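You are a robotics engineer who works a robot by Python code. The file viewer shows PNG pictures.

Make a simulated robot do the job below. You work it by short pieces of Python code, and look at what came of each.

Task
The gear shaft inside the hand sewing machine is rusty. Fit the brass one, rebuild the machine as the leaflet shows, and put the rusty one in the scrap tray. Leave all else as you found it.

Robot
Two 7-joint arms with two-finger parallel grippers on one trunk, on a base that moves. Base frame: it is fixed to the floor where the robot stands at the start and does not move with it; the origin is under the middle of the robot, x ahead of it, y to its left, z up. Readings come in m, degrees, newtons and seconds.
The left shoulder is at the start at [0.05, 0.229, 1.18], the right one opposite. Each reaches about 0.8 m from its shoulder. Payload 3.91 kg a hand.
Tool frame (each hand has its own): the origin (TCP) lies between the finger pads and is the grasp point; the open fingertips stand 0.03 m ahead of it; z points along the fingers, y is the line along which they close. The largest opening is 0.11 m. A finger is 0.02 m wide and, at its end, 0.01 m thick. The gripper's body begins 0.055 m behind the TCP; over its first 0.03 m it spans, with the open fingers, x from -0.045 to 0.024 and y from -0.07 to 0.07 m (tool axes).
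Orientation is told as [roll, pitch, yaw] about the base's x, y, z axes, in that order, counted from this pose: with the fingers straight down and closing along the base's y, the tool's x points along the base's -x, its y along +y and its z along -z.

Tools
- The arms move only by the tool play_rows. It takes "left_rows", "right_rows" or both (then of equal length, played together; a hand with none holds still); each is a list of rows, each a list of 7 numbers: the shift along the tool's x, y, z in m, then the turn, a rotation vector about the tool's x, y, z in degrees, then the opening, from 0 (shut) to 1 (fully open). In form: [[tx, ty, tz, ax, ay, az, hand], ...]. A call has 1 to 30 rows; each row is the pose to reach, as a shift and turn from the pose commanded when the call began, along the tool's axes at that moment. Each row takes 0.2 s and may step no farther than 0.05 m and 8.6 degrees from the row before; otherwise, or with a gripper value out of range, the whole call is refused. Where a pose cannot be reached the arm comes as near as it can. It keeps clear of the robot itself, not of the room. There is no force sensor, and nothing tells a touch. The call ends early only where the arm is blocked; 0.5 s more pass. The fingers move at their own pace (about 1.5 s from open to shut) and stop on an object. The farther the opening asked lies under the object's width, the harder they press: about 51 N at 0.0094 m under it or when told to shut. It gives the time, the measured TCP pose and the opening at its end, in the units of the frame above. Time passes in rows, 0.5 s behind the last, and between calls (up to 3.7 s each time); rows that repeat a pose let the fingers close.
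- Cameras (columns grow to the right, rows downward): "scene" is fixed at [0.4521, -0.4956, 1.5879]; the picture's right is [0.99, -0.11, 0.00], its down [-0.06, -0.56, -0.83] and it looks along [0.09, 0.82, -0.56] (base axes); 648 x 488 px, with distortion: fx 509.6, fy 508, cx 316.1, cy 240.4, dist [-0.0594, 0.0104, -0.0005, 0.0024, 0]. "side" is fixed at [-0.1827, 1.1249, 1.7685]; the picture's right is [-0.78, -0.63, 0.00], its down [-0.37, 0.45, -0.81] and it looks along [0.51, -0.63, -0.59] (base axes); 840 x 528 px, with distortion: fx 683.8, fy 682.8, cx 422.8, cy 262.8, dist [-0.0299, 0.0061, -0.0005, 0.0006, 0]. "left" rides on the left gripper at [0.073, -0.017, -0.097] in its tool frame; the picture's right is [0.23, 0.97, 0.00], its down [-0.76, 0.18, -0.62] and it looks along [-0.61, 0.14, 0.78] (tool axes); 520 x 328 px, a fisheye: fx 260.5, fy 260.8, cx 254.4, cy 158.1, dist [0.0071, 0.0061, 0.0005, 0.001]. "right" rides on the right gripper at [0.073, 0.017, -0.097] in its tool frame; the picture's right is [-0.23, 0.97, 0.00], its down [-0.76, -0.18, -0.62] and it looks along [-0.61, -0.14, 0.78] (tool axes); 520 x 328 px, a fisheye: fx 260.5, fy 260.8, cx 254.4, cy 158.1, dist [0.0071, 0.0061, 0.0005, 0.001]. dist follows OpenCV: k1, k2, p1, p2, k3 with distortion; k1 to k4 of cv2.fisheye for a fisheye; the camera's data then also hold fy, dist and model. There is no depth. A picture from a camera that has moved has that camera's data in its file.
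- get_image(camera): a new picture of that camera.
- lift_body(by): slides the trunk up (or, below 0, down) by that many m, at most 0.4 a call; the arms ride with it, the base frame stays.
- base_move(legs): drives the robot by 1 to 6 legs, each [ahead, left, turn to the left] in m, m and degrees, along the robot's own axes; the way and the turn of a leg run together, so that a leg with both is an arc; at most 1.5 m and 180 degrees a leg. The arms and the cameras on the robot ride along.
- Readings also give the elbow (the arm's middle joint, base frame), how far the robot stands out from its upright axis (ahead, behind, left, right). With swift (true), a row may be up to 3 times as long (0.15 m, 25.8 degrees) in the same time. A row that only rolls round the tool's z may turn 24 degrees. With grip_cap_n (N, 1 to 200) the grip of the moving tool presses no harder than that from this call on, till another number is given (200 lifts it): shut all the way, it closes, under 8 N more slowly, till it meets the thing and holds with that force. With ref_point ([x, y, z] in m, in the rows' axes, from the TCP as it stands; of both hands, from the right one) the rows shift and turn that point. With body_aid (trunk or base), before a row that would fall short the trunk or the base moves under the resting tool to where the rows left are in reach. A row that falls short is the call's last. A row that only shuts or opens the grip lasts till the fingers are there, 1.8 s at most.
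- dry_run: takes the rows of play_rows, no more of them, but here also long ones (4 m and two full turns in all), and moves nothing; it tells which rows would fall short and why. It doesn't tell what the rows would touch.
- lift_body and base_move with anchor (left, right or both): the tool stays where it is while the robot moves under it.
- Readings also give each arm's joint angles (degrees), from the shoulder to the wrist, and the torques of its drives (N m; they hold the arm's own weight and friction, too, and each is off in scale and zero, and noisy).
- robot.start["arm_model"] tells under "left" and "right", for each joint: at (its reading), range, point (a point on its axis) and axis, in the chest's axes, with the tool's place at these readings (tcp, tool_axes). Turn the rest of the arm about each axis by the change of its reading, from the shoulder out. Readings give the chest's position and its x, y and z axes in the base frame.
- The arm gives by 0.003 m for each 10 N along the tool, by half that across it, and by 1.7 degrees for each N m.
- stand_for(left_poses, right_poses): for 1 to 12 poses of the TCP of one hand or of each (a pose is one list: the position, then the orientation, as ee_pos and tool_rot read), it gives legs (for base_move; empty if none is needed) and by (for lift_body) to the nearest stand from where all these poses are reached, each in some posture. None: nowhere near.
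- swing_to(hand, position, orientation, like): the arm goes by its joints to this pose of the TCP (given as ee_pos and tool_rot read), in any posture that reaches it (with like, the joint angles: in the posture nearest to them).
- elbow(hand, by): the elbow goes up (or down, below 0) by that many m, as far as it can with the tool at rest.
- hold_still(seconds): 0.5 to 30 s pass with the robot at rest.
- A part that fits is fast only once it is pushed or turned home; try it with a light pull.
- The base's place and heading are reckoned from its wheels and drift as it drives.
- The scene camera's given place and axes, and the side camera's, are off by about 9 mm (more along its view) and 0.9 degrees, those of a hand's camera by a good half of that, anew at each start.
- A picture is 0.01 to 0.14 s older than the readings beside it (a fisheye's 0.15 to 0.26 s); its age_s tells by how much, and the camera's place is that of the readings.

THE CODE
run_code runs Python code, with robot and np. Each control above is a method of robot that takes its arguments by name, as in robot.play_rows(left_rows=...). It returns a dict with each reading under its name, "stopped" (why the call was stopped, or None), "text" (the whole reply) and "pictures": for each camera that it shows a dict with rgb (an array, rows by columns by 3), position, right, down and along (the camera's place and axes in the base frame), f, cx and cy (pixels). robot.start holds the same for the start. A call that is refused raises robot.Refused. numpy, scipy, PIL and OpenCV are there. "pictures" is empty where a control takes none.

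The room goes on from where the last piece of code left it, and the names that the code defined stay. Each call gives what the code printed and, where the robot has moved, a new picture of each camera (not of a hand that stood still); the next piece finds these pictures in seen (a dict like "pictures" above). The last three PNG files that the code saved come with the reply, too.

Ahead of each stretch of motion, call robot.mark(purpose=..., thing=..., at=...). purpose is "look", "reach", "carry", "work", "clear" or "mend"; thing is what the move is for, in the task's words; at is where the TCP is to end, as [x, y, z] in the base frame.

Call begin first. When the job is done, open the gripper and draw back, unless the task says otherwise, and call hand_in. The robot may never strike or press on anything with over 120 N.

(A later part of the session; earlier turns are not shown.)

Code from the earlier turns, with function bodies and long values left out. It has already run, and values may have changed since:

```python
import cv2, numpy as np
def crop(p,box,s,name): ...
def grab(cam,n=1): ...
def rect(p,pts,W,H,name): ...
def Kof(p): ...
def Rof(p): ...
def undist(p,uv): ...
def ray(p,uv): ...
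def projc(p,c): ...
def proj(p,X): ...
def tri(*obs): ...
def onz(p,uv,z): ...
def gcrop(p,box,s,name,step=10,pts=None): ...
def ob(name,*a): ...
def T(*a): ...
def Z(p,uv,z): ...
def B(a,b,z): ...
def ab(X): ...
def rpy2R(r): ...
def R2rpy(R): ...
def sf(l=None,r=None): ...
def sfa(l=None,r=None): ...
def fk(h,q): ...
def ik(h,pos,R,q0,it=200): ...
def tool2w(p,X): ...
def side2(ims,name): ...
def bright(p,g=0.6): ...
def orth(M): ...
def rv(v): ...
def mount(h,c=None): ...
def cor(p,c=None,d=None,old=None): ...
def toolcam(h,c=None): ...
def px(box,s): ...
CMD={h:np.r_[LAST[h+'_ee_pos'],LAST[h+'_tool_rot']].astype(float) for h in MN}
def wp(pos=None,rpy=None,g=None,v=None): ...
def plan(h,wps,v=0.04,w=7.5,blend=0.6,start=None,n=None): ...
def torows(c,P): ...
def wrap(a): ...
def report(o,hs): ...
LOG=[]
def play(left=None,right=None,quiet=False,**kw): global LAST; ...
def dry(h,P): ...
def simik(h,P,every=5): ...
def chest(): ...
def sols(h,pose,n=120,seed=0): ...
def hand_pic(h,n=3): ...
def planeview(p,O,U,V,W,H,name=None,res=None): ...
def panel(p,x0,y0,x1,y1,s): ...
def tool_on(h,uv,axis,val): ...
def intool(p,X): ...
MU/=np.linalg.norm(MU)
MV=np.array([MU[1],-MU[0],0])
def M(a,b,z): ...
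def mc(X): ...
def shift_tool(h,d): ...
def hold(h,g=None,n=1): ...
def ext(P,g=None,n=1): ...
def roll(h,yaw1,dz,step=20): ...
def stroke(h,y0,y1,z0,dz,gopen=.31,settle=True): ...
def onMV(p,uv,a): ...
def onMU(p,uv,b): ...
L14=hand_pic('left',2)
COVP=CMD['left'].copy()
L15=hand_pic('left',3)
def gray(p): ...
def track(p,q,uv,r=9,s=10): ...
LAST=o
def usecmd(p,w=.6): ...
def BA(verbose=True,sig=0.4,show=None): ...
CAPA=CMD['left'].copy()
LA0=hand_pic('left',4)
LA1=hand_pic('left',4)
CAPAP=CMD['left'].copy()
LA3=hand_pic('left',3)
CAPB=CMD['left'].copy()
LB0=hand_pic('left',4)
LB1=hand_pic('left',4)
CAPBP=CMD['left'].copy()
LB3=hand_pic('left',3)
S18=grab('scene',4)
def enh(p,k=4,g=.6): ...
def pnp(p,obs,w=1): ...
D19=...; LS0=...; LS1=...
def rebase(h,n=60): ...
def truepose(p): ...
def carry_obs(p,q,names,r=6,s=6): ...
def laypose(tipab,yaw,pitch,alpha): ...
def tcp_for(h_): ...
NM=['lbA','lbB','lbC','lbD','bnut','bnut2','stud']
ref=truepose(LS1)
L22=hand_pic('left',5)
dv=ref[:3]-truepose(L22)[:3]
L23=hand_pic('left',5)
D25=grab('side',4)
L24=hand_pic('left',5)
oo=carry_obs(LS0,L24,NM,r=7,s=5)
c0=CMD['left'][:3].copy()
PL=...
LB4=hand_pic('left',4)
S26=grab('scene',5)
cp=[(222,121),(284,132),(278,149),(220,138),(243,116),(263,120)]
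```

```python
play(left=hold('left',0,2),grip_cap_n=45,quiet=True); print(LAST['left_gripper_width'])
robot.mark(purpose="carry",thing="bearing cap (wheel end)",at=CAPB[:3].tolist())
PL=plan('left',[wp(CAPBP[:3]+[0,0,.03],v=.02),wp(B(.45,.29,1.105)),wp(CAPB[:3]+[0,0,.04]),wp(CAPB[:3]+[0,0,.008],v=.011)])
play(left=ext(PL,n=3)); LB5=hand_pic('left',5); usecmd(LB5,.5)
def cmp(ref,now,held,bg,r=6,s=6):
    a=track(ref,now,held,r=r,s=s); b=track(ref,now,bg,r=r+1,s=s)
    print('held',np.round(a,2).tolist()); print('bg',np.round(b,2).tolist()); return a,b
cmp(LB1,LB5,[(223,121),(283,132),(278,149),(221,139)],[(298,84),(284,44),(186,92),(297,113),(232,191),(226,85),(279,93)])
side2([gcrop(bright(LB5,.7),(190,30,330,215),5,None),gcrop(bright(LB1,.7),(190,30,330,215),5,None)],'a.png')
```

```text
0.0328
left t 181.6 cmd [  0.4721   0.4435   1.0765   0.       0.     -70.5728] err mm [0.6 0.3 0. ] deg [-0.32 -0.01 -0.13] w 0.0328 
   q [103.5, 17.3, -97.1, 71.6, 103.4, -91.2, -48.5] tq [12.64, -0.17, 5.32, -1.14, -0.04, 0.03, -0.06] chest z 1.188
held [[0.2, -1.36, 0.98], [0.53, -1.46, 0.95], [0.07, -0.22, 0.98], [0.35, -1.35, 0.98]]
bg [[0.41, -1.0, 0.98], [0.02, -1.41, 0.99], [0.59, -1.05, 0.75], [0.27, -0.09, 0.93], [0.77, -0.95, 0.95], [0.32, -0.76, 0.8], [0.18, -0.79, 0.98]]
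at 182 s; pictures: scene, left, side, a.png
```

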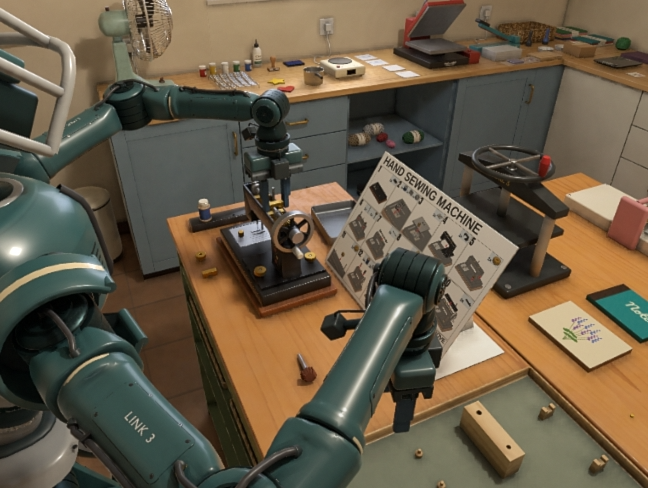

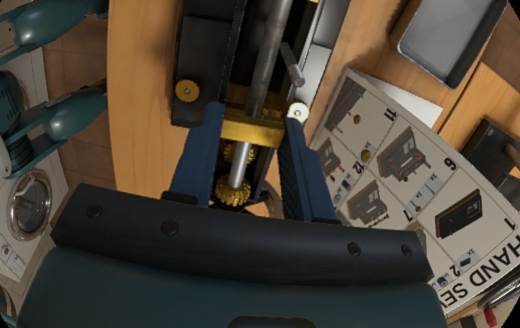

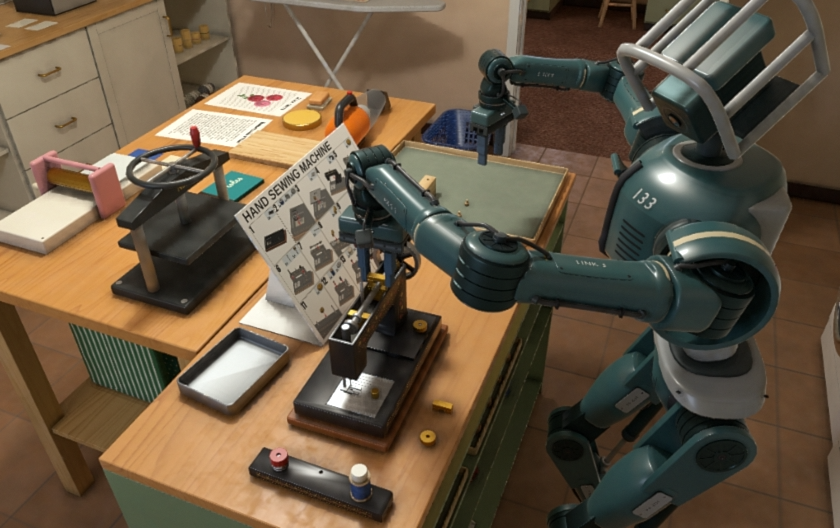

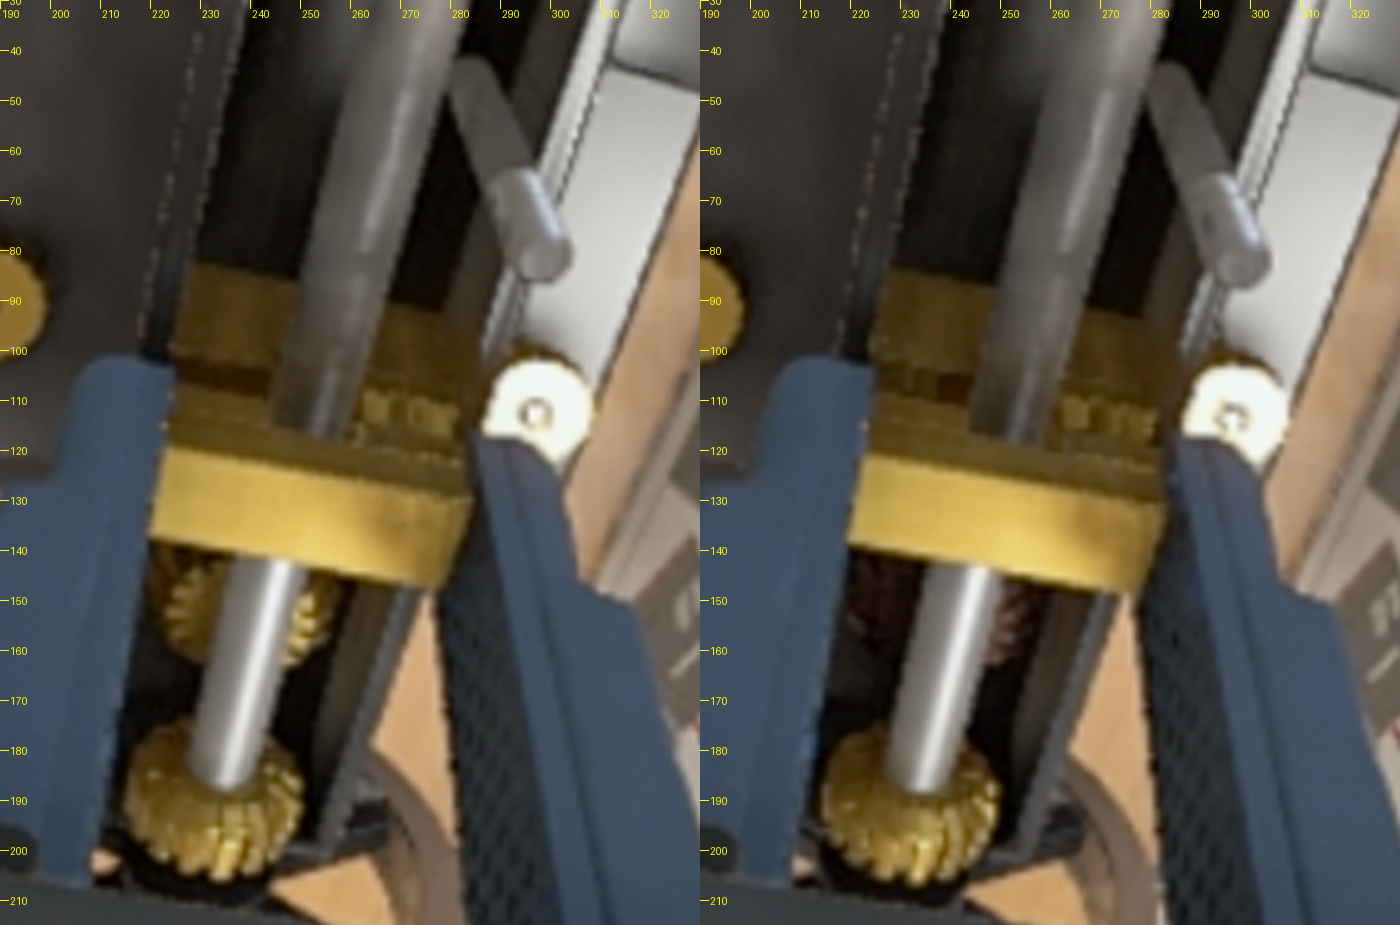

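```python
robot.mark(purpose="carry",thing="bearing cap",at=[float(x) for x in CAPB[:3]])
P=plan('left',[wp(CAPB[:3],v=0.003)],blend=0.3)
o=play(left=ext(P,n=2))
LB0n=hand_pic('left',4)
print(LB0['tcp'],LB0n['tcp'],LB0['cmd'],LB0['w'])
side2([gcrop(LB0,(160,60,360,240),3.5,None),gcrop(LB0n,(160,60,360,240),3.5,None)],'c.png')
```

```text
left t 182.9 cmd [  0.4721   0.4435   1.0685   0.       0.     -70.5728] err mm [-1.2 -0.2 -0.1] deg [-0.32 -0.01 -0.13] w 0.0328 
   q [102.7, 17.4, -97.3, 72.1, 102.8, -90.4, -48.1] tq [12.54, 0.4, 5.27, -1.14, 0.01, -0.06, -0.11] chest z 1.188
[0.472  0.444  1.0687] [0.4709 0.4433 1.0684] [  0.4721   0.4435   1.0685   0.       0.     -70.5728] 0.0331
at 183 s; pictures: scene, left, side, c.png
```

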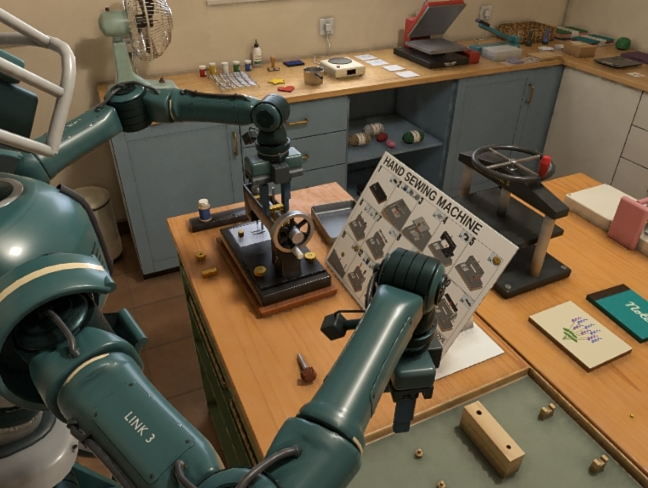

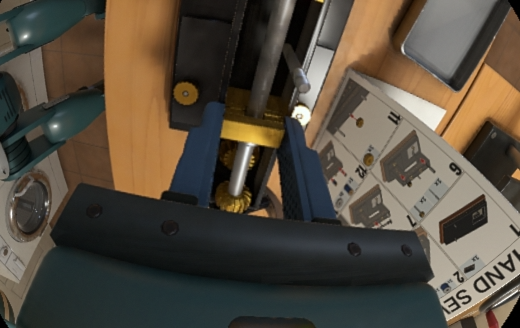

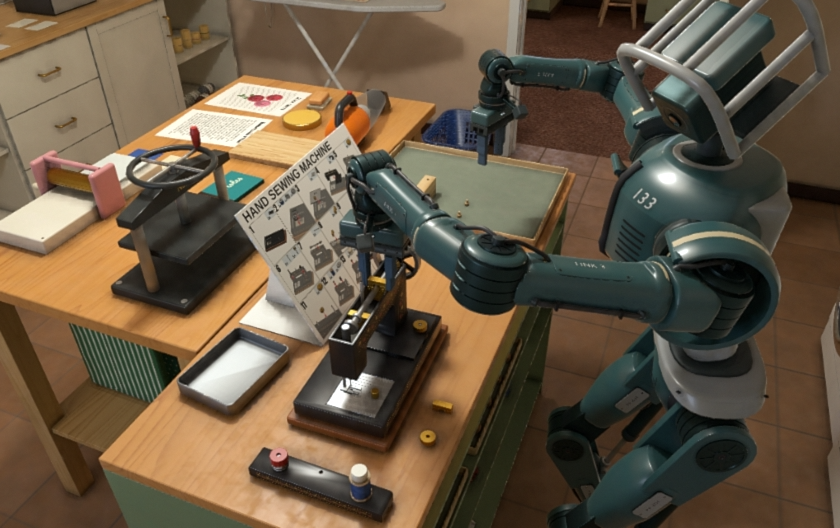

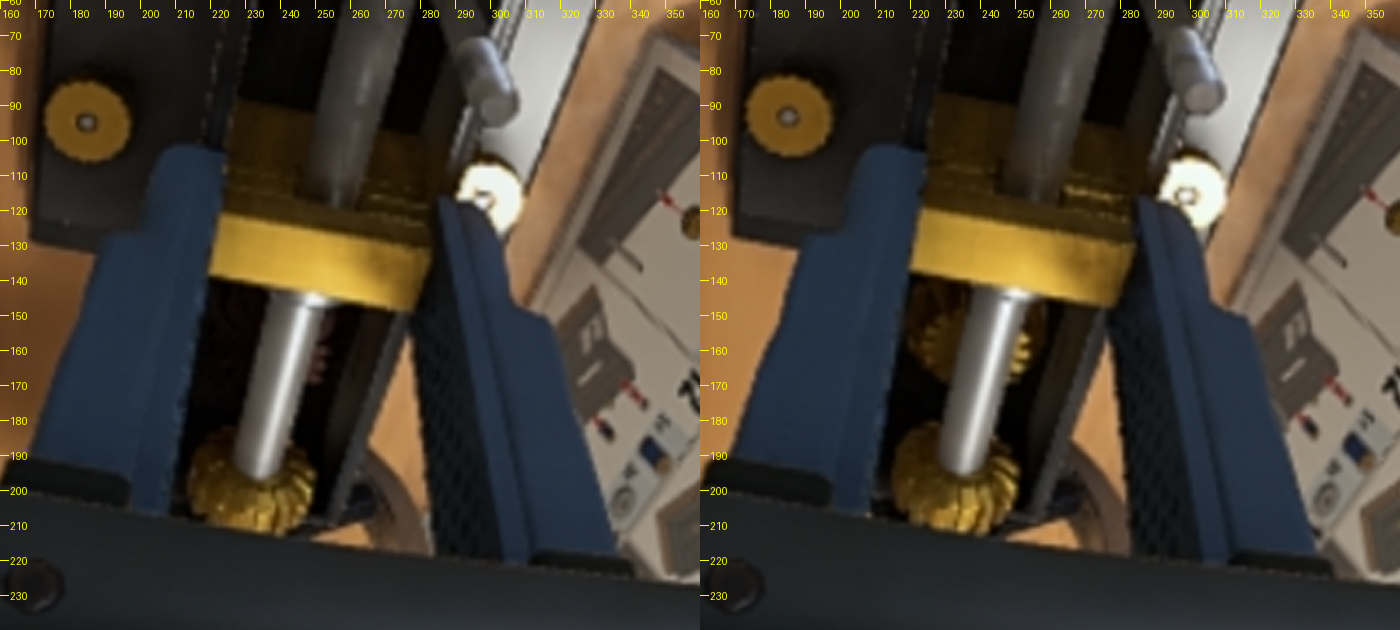

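```python
held=[(226,122),(224,138),(274,146),(250,141),(279,130)]
bg=[(300,88),(184,95),(298,117),(232,197),(243,209),(297,73)]
cmp(LB0,LB0n,held,bg)
side2([enh(gcrop(LB0,(200,70,320,160),6,None)) if False else gcrop(np.clip(LB0['rgb']*1.8,0,255).astype(np.uint8),(200,70,320,160),6,None),gcrop(np.clip(LB0n['rgb']*1.8,0,255).astype(np.uint8),(200,70,320,160),6,None)],'c.png')
for c,l in LOG[-8:]:
    print(np.round(c['left'][:3],4),l.get('left_ee_pos'),l.get('left_joint torques',None) or [ (k,v) for k,v in l.items() if 'torq' in k and 'left' in k])
```

```text
held [[-0.0, -1.56, 0.99], [0.34, -1.32, 0.99], [0.55, -1.31, 0.98], [0.91, -1.57, 0.93], [0.74, -1.4, 0.97]]
bg [[1.64, -3.05, 0.95], [0.24, -1.74, 0.86], [0.08, 0.15, 0.95], [0.9, -1.36, 0.98], [0.99, -0.9, 0.88], [1.34, -2.91, 0.96]]
[0.4817 0.4103 1.0784] [0.4819, 0.4109, 1.0788] [14.92, -0.15, 6.4, -1.31, 0.04, -0.06, -0.05]
[0.4834 0.4102 1.0656] [0.4832, 0.411, 1.0653] [14.7, 0.59, 6.44, -1.21, 0.05, -0.03, -0.09]
[0.4835 0.4105 1.0561] [0.4837, 0.4123, 1.0591] [12.81, 0.1, 5.29, -1.03, -0.06, 0.21, -0.08]
[0.4835 0.4105 1.0581] [0.4837, 0.4119, 1.0588] [12.62, -0.37, 5.22, -1.06, -0.01, -0.03, -0.06]
[0.3284 0.4068 0.8903] [0.3289, 0.4075, 0.8912] [10.68, 0.02, 5.23, 0.46, 0.02, -0.09, -0.09]
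[0.3284 0.4068 0.8903] [0.3289, 0.4075, 0.8913] [10.19, -0.33, 5.16, 0.38, 0.03, -0.08, -0.1]
[0.4721 0.4435 1.0765] [0.4727, 0.4438, 1.0765] [12.64, -0.17, 5.32, -1.14, -0.04, 0.03, -0.06]
[0.4721 0.4435 1.0685] [0.4709, 0.4433, 1.0684] [12.54, 0.4, 5.27, -1.14, 0.01, -0.06, -0.11]
at 183 s; pictures: c.png
```

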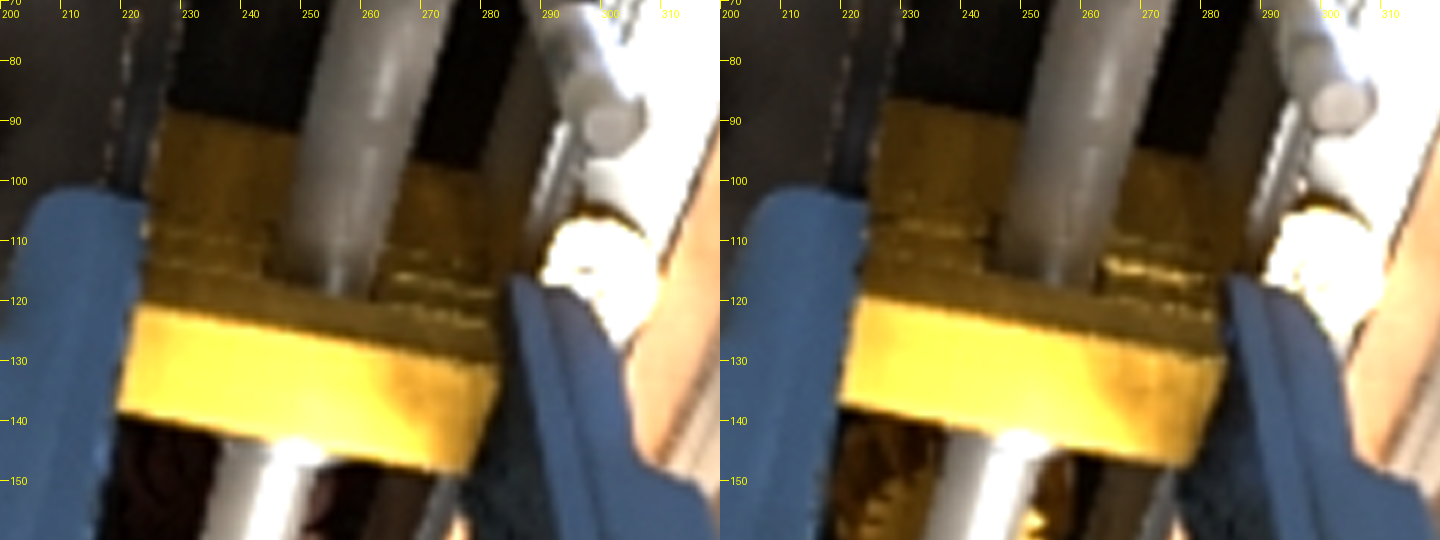

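```python
robot.mark(purpose="work",thing="bearing cap",at=[float(CAPB[0]),float(CAPB[1]),float(CAPB[2]-0.003)])
P=plan('left',[wp(CAPB[:3]+[0,0,-0.003],v=0.003)],blend=0)
o=play(left=ext(P,n=2))
LB0p=hand_pic('left',4)
cmp(LB0n,LB0p,held,bg)
side2([gcrop(np.clip(q['rgb']*1.8,0,255).astype(np.uint8),(200,70,320,160),6,None) for q in (LB0,LB0p)],'c.png')
```

```text
left t 183.6 cmd [  0.4721   0.4435   1.0655   0.       0.     -70.5728] err mm [-1.2 -0.1  2.9] deg [-0.22  0.03 -0.03] w 0.0328 
   q [102.6, 17.4, -97.2, 72.1, 102.7, -90.4, -48.1] tq [10.83, -0.62, 3.85, -0.77, 0.0, 0.01, -0.07] chest z 1.188
held [[-0.01, 0.02, 1.0], [0.03, -0.01, 1.0], [-0.12, 0.01, 1.0], [-0.23, 0.06, 0.99], [0.0, 0.02, 1.0]]
bg [[-0.01, 0.18, 0.99], [-0.22, 0.08, 0.97], [-0.1, -0.07, 0.99], [-0.23, -0.16, 0.98], [-0.22, -0.05, 0.97], [-0.17, 0.22, 0.99]]
at 184 s; pictures: scene, side, c.png
```

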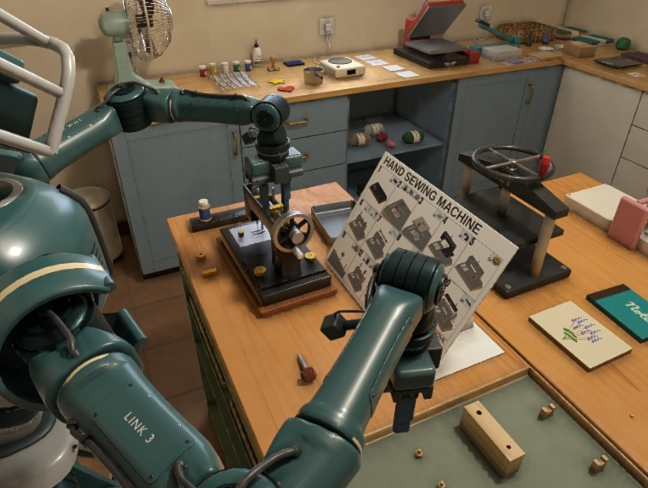

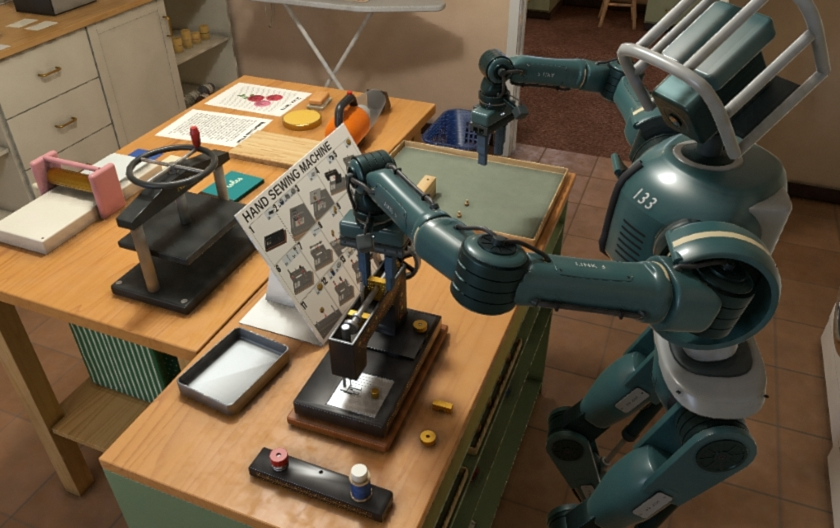

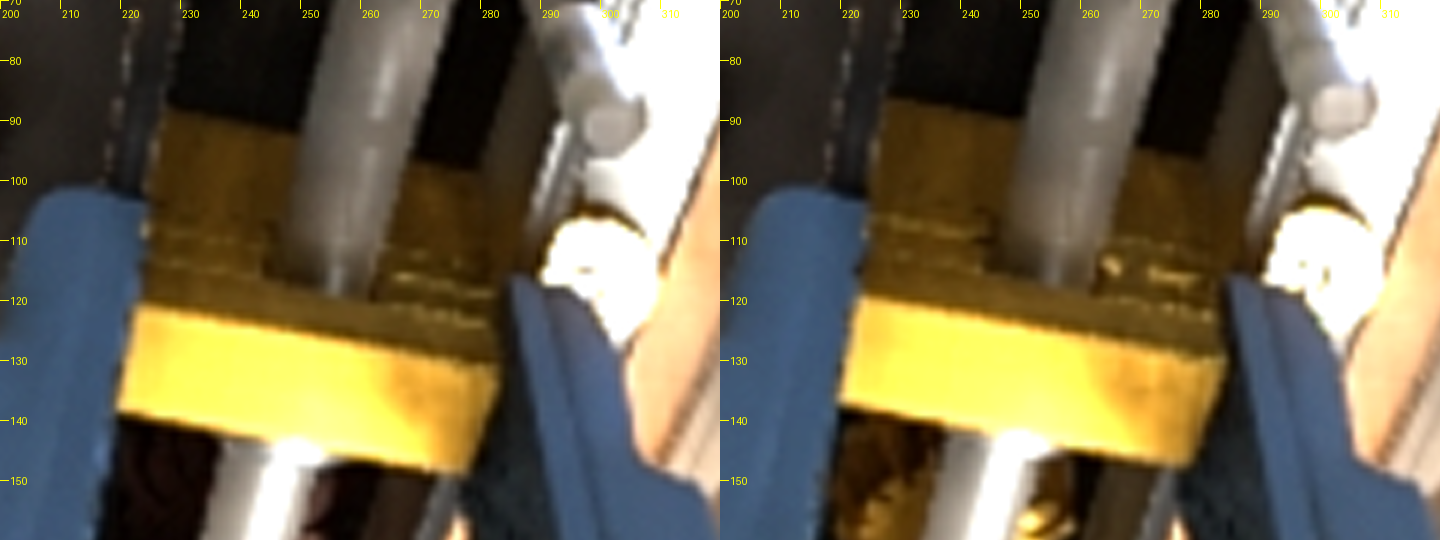

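```python
robot.mark(purpose="clear",thing="bearing cap",at=[float(CAPB[0]),float(CAPB[1]),1.10])
P=plan('left',[wp(CAPB[:3],v=0.004)],blend=0)
P=ext(P,0.42,1)
o=play(left=P,quiet=True)
LB0r=hand_pic('left',2)
robot.mark(purpose="reach",thing="bearing cap",at=[float(x) for x in CAPAP[:3]])
print(ab(CAPAP[:3]),ab(CAPB[:3]),ab(CAPA[:3]))
P=plan('left',[wp([CAPB[0],CAPB[1],1.108],v=0.02),wp(B(.455,.33,1.105),v=.04),wp([CAPAP[0],CAPAP[1],1.02],v=.04),wp([CAPAP[0],CAPAP[1],0.915],v=0.04),wp(CAPAP[:3],v=0.012)])
print(np.round([np.r_[mc(p[:3])[:2],p[2]] for p in P],3))
dry('left',P)
```

```text
[0.435  0.355  0.8903] [0.5831 0.282  1.0685] [0.5805 0.3618 1.0685]
[[ 0.     0.034  1.076]
 [-0.     0.034  1.093]
 [-0.013  0.039  1.105]
 [-0.046  0.053  1.107]
 [-0.082  0.068  1.106]
 [-0.115  0.083  1.1  ]
 [-0.132  0.095  1.075]
 [-0.14   0.106  1.039]
 [-0.145  0.111  1.001]
 [-0.145  0.112  0.961]
 [-0.145  0.112  0.926]
 [-0.145  0.112  0.906]
 [-0.145  0.112  0.895]
 [-0.145  0.112  0.89 ]]
every row is in reach
at 184 s; pictures: scene, left, side
```

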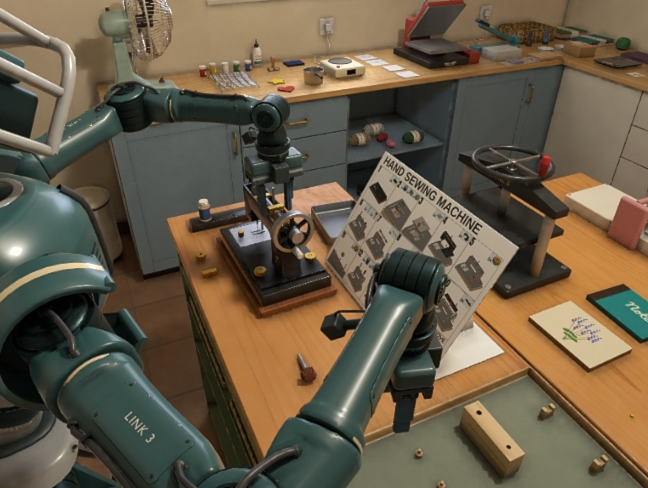

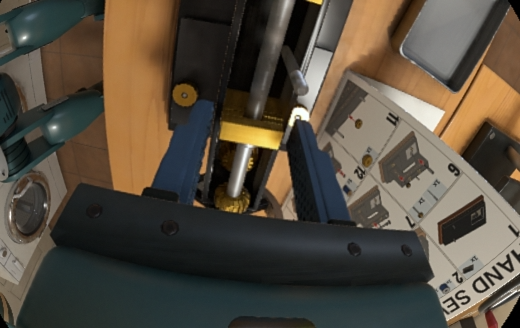

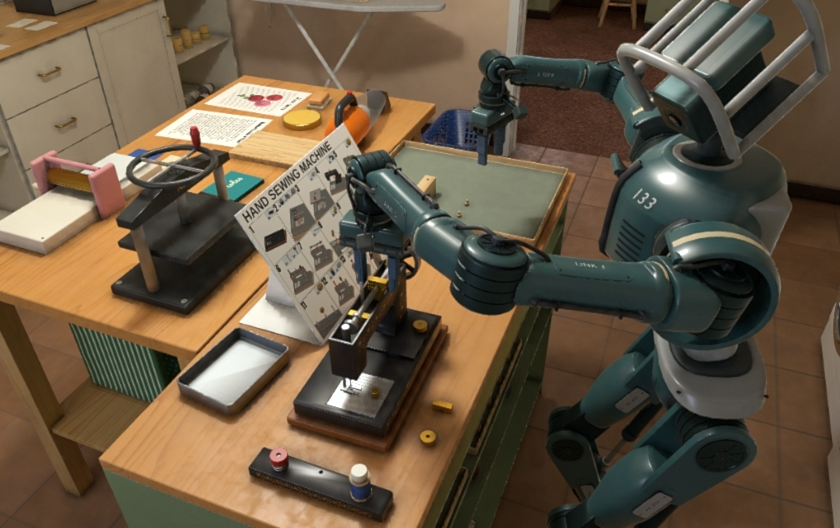

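```python
o=play(left=ext(P,n=2))
LA3n=hand_pic('left',4)
print(LA3['cmd'],LA3['tcp'],LA3n['tcp'])
side2([gcrop(q,(180,70,330,190),4.5,None) for q in (LA3,LA3n)],'c.png')
```

```text
left t 187.6 cmd [  0.3089   0.4688   0.8903   0.       0.     -70.5728] err mm [-2.3 -2.5  0.7] deg [ 0.    0.   -0.13] w 0.0462 
   q [88.4, 44.6, -109.1, 110.9, 81.5, -71.6, -34.2] tq [10.24, 0.11, 5.32, 0.66, 0.05, -0.08, -0.07] chest z 1.1905
[  0.3089   0.4688   0.8903   0.       0.     -70.5728] [0.3085 0.4688 0.8918] [0.3066 0.4663 0.891 ]
at 188 s; pictures: scene, left, side, c.png
```

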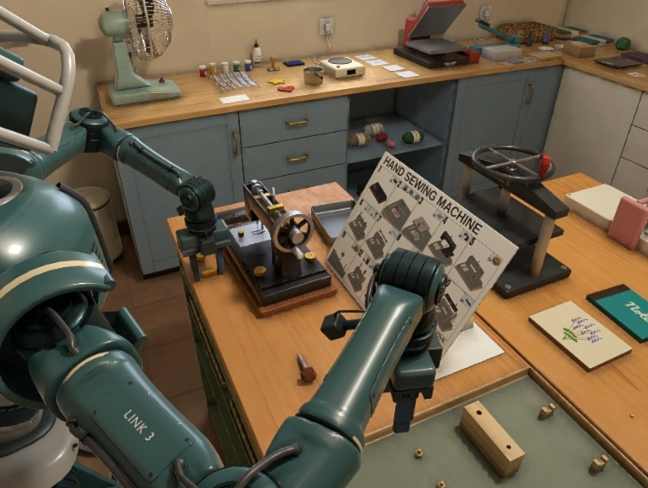

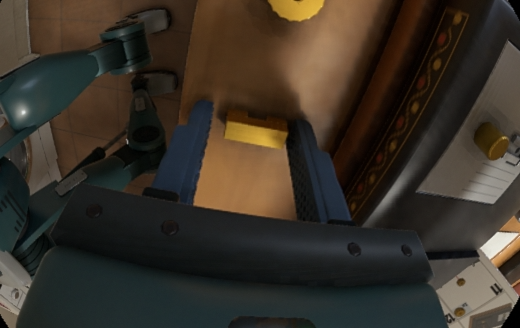

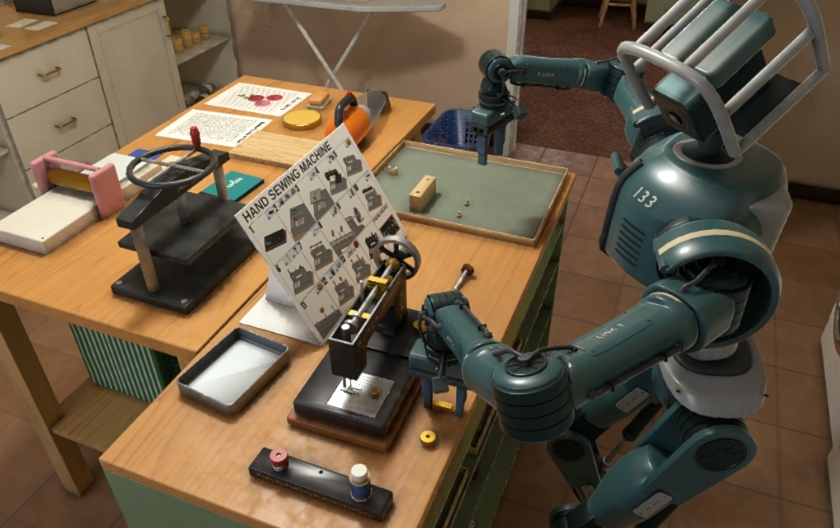

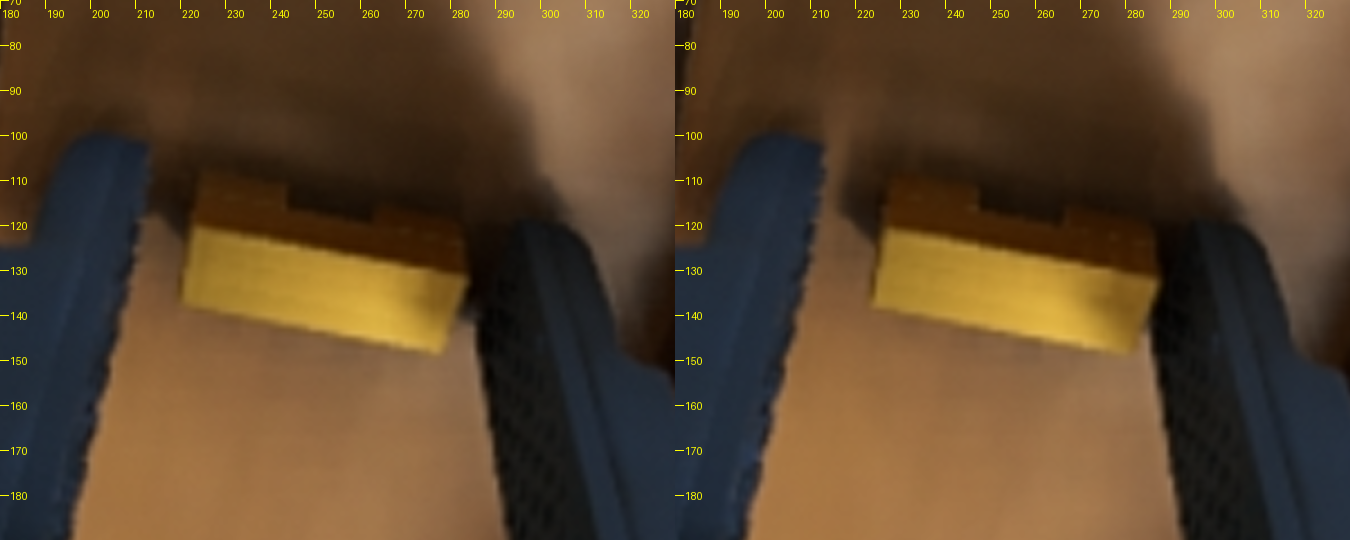

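```python
o=play(left=hold('left',0,1),grip_cap_n=45)
assert abs(o['left_gripper_width']-0.033)<0.002
robot.mark(purpose="carry",thing="bearing cap",at=[float(x) for x in CAPA[:3]])
P=plan('left',[wp([CAPAP[0],CAPAP[1],0.91],v=0.015),wp([CAPAP[0],CAPAP[1],1.04],v=.04),wp(B(.46,.358,1.108),v=.04),wp([CAPA[0],CAPA[1],1.108],v=.04),wp(CAPA[:3]+[0,0,0.008],v=0.012)])
print(np.round([np.r_[mc(p[:3])[:2],p[2]] for p in P],3))
o=play(left=ext(P,n=3))
LA1n=hand_pic('left',4)
print(LA1['cmd'],LA1['tcp'],LA1n['tcp'])
side2([gcrop(np.clip(q['rgb']*1.4,0,255).astype(np.uint8),(160,40,360,240),3.5,None) for q in (LA1,LA1n)],'c.png')
```

```text
left t 188.5 cmd [  0.3089   0.4688   0.8903   0.       0.     -70.5728] err mm [-2.3 -2.5  0.9] deg [ 0.    0.   -0.13] w 0.0332 
   q [88.4, 44.6, -109.0, 110.9, 81.4, -71.6, -34.2] tq [9.76, -0.19, 5.2, 0.43, 0.01, -0.07, -0.1] chest z 1.1905
[[-0.145  0.112  0.896]
 [-0.145  0.112  0.912]
 [-0.145  0.112  0.944]
 [-0.145  0.112  0.982]
 [-0.144  0.112  1.021]
 [-0.138  0.113  1.058]
 [-0.123  0.113  1.091]
 [-0.095  0.114  1.107]
 [-0.058  0.114  1.108]
 [-0.021  0.114  1.107]
 [-0.002  0.114  1.102]
 [ 0.     0.113  1.091]
 [ 0.     0.113  1.081]
 [ 0.     0.113  1.076]]
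left t 192.0 cmd [  0.4457   0.5188   1.0765   0.       0.     -70.5728] err mm [-0.1 -0.9 -1.3] deg [ 0.    0.   -0.13] w 0.033 
   q [103.5, 26.3, -97.5, 72.3, 101.9, -92.3, -56.6] tq [12.82, -0.3, 5.29, -0.97, 0.0, -0.06, -0.1] chest z 1.1867
[  0.4457   0.5188   1.0765   0.       0.     -70.5728] [0.446  0.5186 1.0766] [0.4456 0.5179 1.0752]
at 192 s; pictures: scene, left, side, c.png
```

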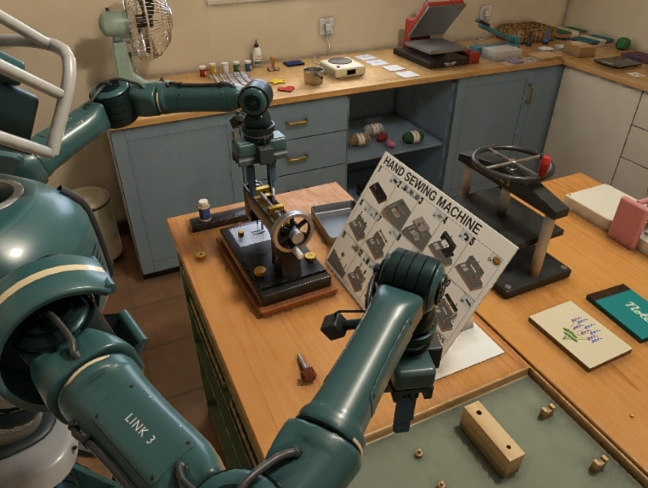

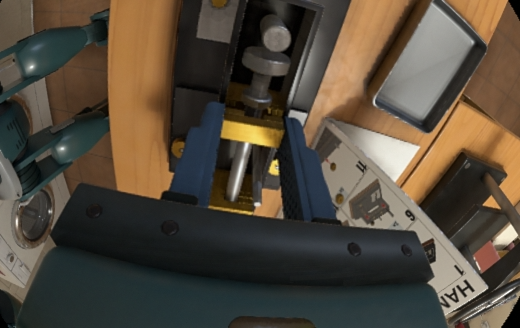

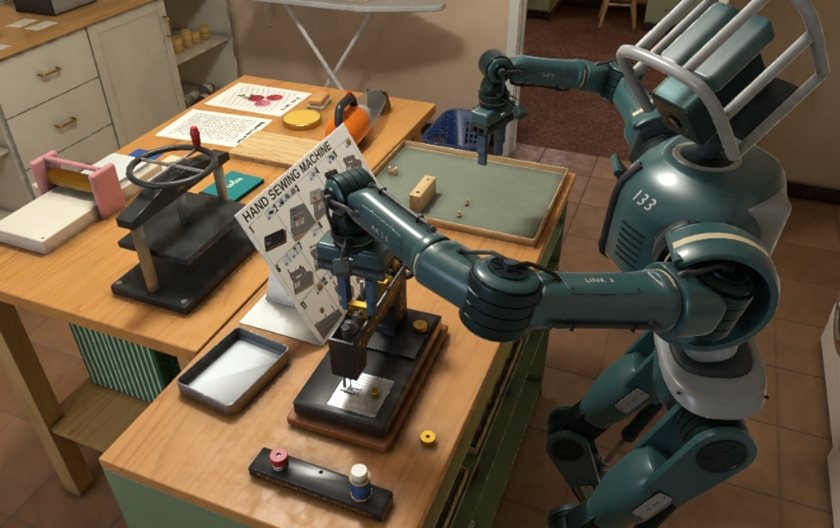

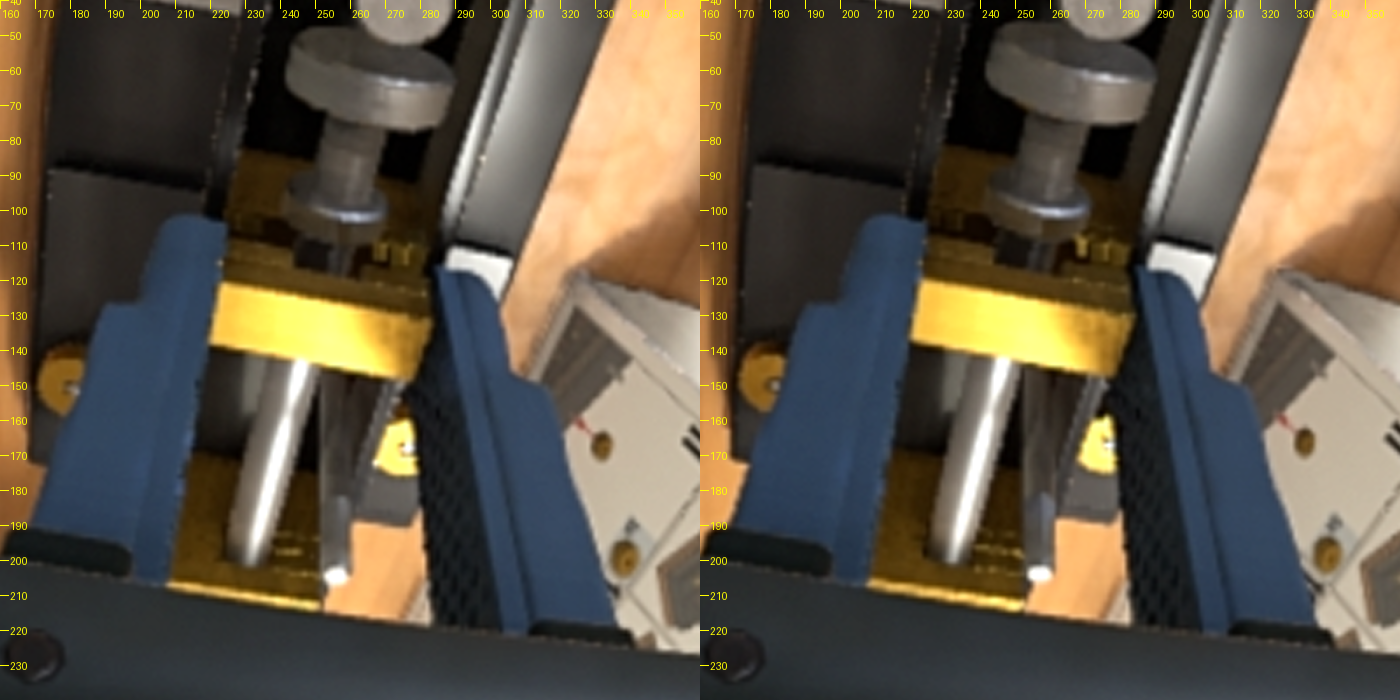

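```python
heldA=[(226,122),(224,137),(274,145),(250,141),(279,130)]
bgA=[(256,204),(229,199),(256,100),(245,66),(284,72),(228,85),(235,209)]
cmp(LA1,LA1n,heldA,bgA);
cmp(LA0,LA1n,heldA,[(256,204)]);
```

```text
held [[0.09, -0.9, 1.0], [0.13, -0.92, 0.99], [0.36, -1.18, 0.98], [0.49, -0.89, 0.98], [0.18, -1.17, 0.98]]
bg [[1.05, -0.56, 0.96], [0.76, -1.0, 0.99], [0.75, -1.17, 0.94], [-0.12, -1.54, 0.99], [0.8, -1.6, 0.98], [0.78, -1.25, 0.93], [2.12, -0.02, 0.97]]
held [[0.12, -0.89, 1.0], [0.16, -0.89, 0.99], [-0.18, -1.1, 0.98], [-1.43, -1.23, 0.97], [0.02, -1.18, 0.98]]
bg [[-6.0, -1.02, 0.71]]
at 192 s; pictures: none, as the robot has not moved
```

```python
robot.mark(purpose="work",thing="bearing cap",at=[float(CAPA[0]),float(CAPA[1]),float(CAPA[2]-0.002)])
d=shift_tool('left',[0,0.0002,0])-CMD['left'][:3]
CA2=CAPA[:3]+d
P=plan('left',[wp(CA2+[0,0,-0.002],v=0.003)],blend=0.3)
o=play(left=ext(P,n=2))
LA0n=hand_pic('left',4)
print(LA0['tcp'],LA0n['tcp'])
cmp(LA0,LA0n,heldA,[(256,100),(245,66),(284,72),(228,88)]);
side2([gcrop(np.clip(q['rgb']*1.7,0,255).astype(np.uint8),(200,50,320,170),6,None) for q in (LA0,LA0n)],'c.png')
```

```text
left t 193.5 cmd [  0.4459   0.5189   1.0665   0.       0.     -70.5728] err mm [-0.5 -0.4  1.7] deg [ 0.03 -0.09 -0.13] w 0.033 
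   q [102.7, 26.5, -97.6, 72.7, 101.3, -91.6, -56.4] tq [11.18, -0.81, 4.26, -0.63, 0.06, 0.04, -0.09] chest z 1.1867
[0.4458 0.519  1.0688] [0.4454 0.5185 1.0682]
held [[0.06, -0.93, 1.0], [0.16, -0.88, 0.99], [0.06, -1.0, 0.99], [0.08, -1.0, 0.99], [-0.05, -1.26, 0.98]]
bg [[-0.25, -2.61, 0.95], [0.12, -3.37, 0.98], [0.53, -3.15, 0.98], [0.32, -1.83, 0.9]]
at 194 s; pictures: scene, left, side, c.png
```

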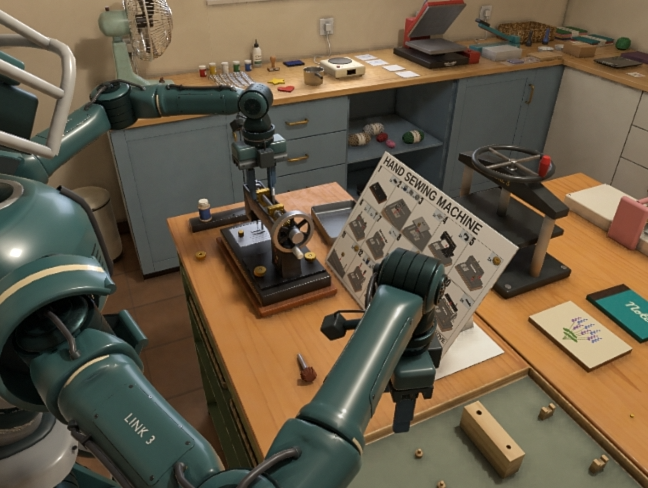

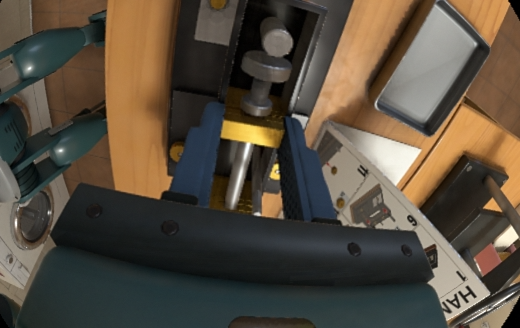

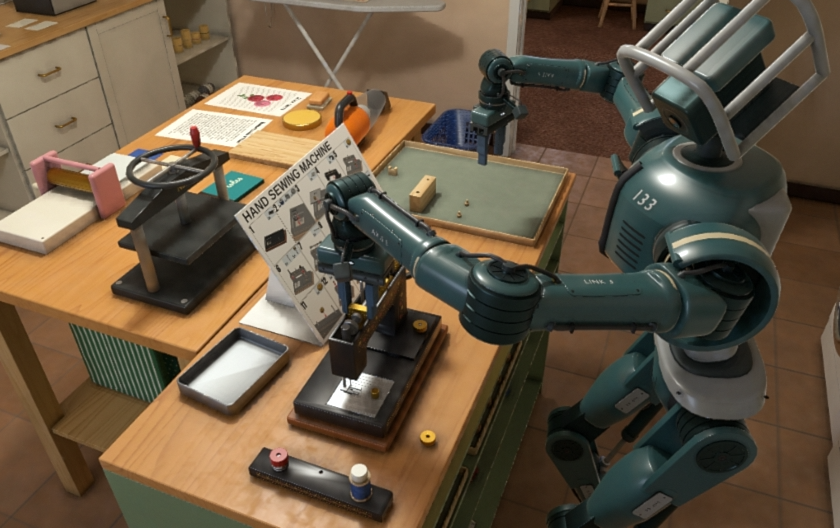

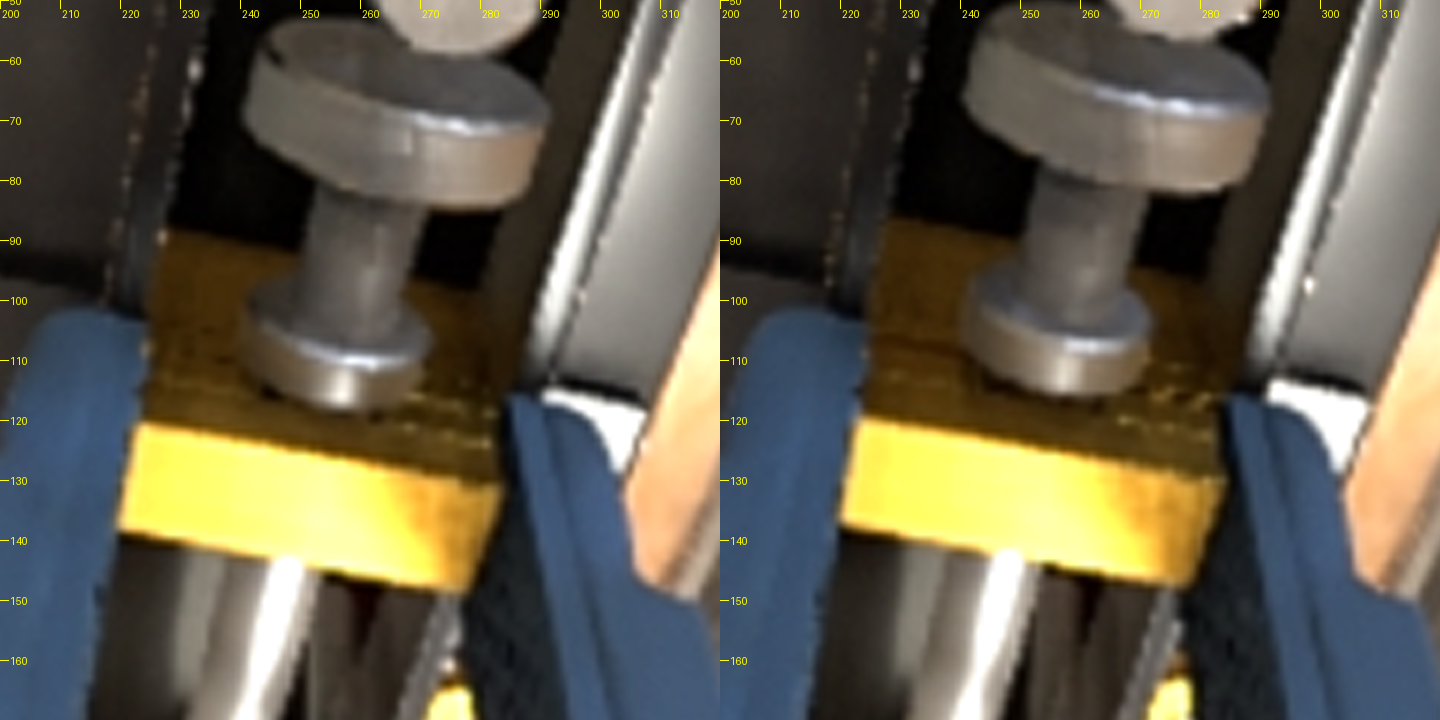

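```python
robot.mark(purpose="clear",thing="bearing cap",at=[float(CAPA[0]),float(CAPA[1]),1.11])
p1=shift_tool('left',[0.0005,0,0]); p1[2]=1.0683
P=plan('left',[wp(p1,v=0.004)],blend=0)
o=play(left=ext(P,0.45,1),quiet=True)
LA0r=hand_pic('left',3)
cmp(LA0,LA0r,[(228,123),(226,137),(272,145),(250,141)],[(256,100),(245,66),(284,72),(230,88)]);
side2([gcrop(np.clip(q['rgb']*1.7,0,255).astype(np.uint8),(200,50,320,170),6,None) for q in (LA0,LA0r)],'c.png')
print(ab(COVP[:3]),mc(COVP[:3]),L14['cmd'] if 'cmd' in L14 else None,L14.get('tcp'),L15.get('cmd'),L15.get('tcp'))
P=plan('left',[wp([p1[0],p1[1],1.115],v=0.025),wp(B(.555,.56,1.11),[0,0,5],g=0.53,v=.04),wp([COVP[0],COVP[1],1.0],[0,0,17.4],v=.04),wp([COVP[0],COVP[1],0.92],v=0.04),wp([COVP[0],COVP[1],0.8912],v=0.012)])
print(np.round([np.r_[mc(p[:3])[:2],p[2],p[5],p[6]] for p in P],3))
dry('left',P)
```

```text
held [[-1.42, 0.31, 0.99], [-1.33, 0.34, 0.99], [4.62, 1.2, 0.92], [-1.65, 0.22, 0.99]]
bg [[-2.82, -0.23, 0.83], [-1.89, -1.29, 0.99], [-1.62, -1.43, 0.96], [-0.92, -1.23, 0.92]]
[0.55   0.575  0.8895] [-0.0224  0.3277  0.8895] [ 0.3529  0.7132  0.8895  0.      0.     17.4   ] [0.3526 0.7139 0.8922] [ 0.3529  0.7132  0.8895  0.      0.     17.4   ] [0.3523 0.7139 0.8902]
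[[  0.001   0.114   1.078 -70.573   0.45 ]
 [  0.001   0.115   1.099 -70.354   0.45 ]
 [ -0.      0.123   1.113 -67.32    0.453]
 [ -0.002   0.14    1.114 -60.608   0.461]
 [ -0.004   0.159   1.114 -53.264   0.468]
 [ -0.005   0.179   1.113 -45.92    0.476]
 [ -0.007   0.198   1.113 -38.576   0.484]
 [ -0.009   0.217   1.112 -31.232   0.492]
 [ -0.011   0.237   1.112 -23.889   0.499]
 [ -0.013   0.256   1.111 -16.545   0.507]
 [ -0.014   0.275   1.111  -9.201   0.515]
 [ -0.016   0.294   1.11   -1.874   0.523]
 [ -0.018   0.31    1.1     4.723   0.529]
 [ -0.02    0.318   1.069   9.655   0.53 ]
 [ -0.021   0.323   1.03   13.96    0.53 ]
 [ -0.022   0.327   0.991  16.852   0.53 ]
 [ -0.022   0.328   0.952  17.4     0.53 ]
 [ -0.022   0.328   0.922  17.4     0.53 ]
 [ -0.022   0.328   0.906  17.4     0.53 ]
 [ -0.022   0.328   0.896  17.4     0.53 ]
 [ -0.022   0.328   0.891  17.4     0.53 ]]
every row is in reach
at 194 s; pictures: scene, left, side, c.png
```

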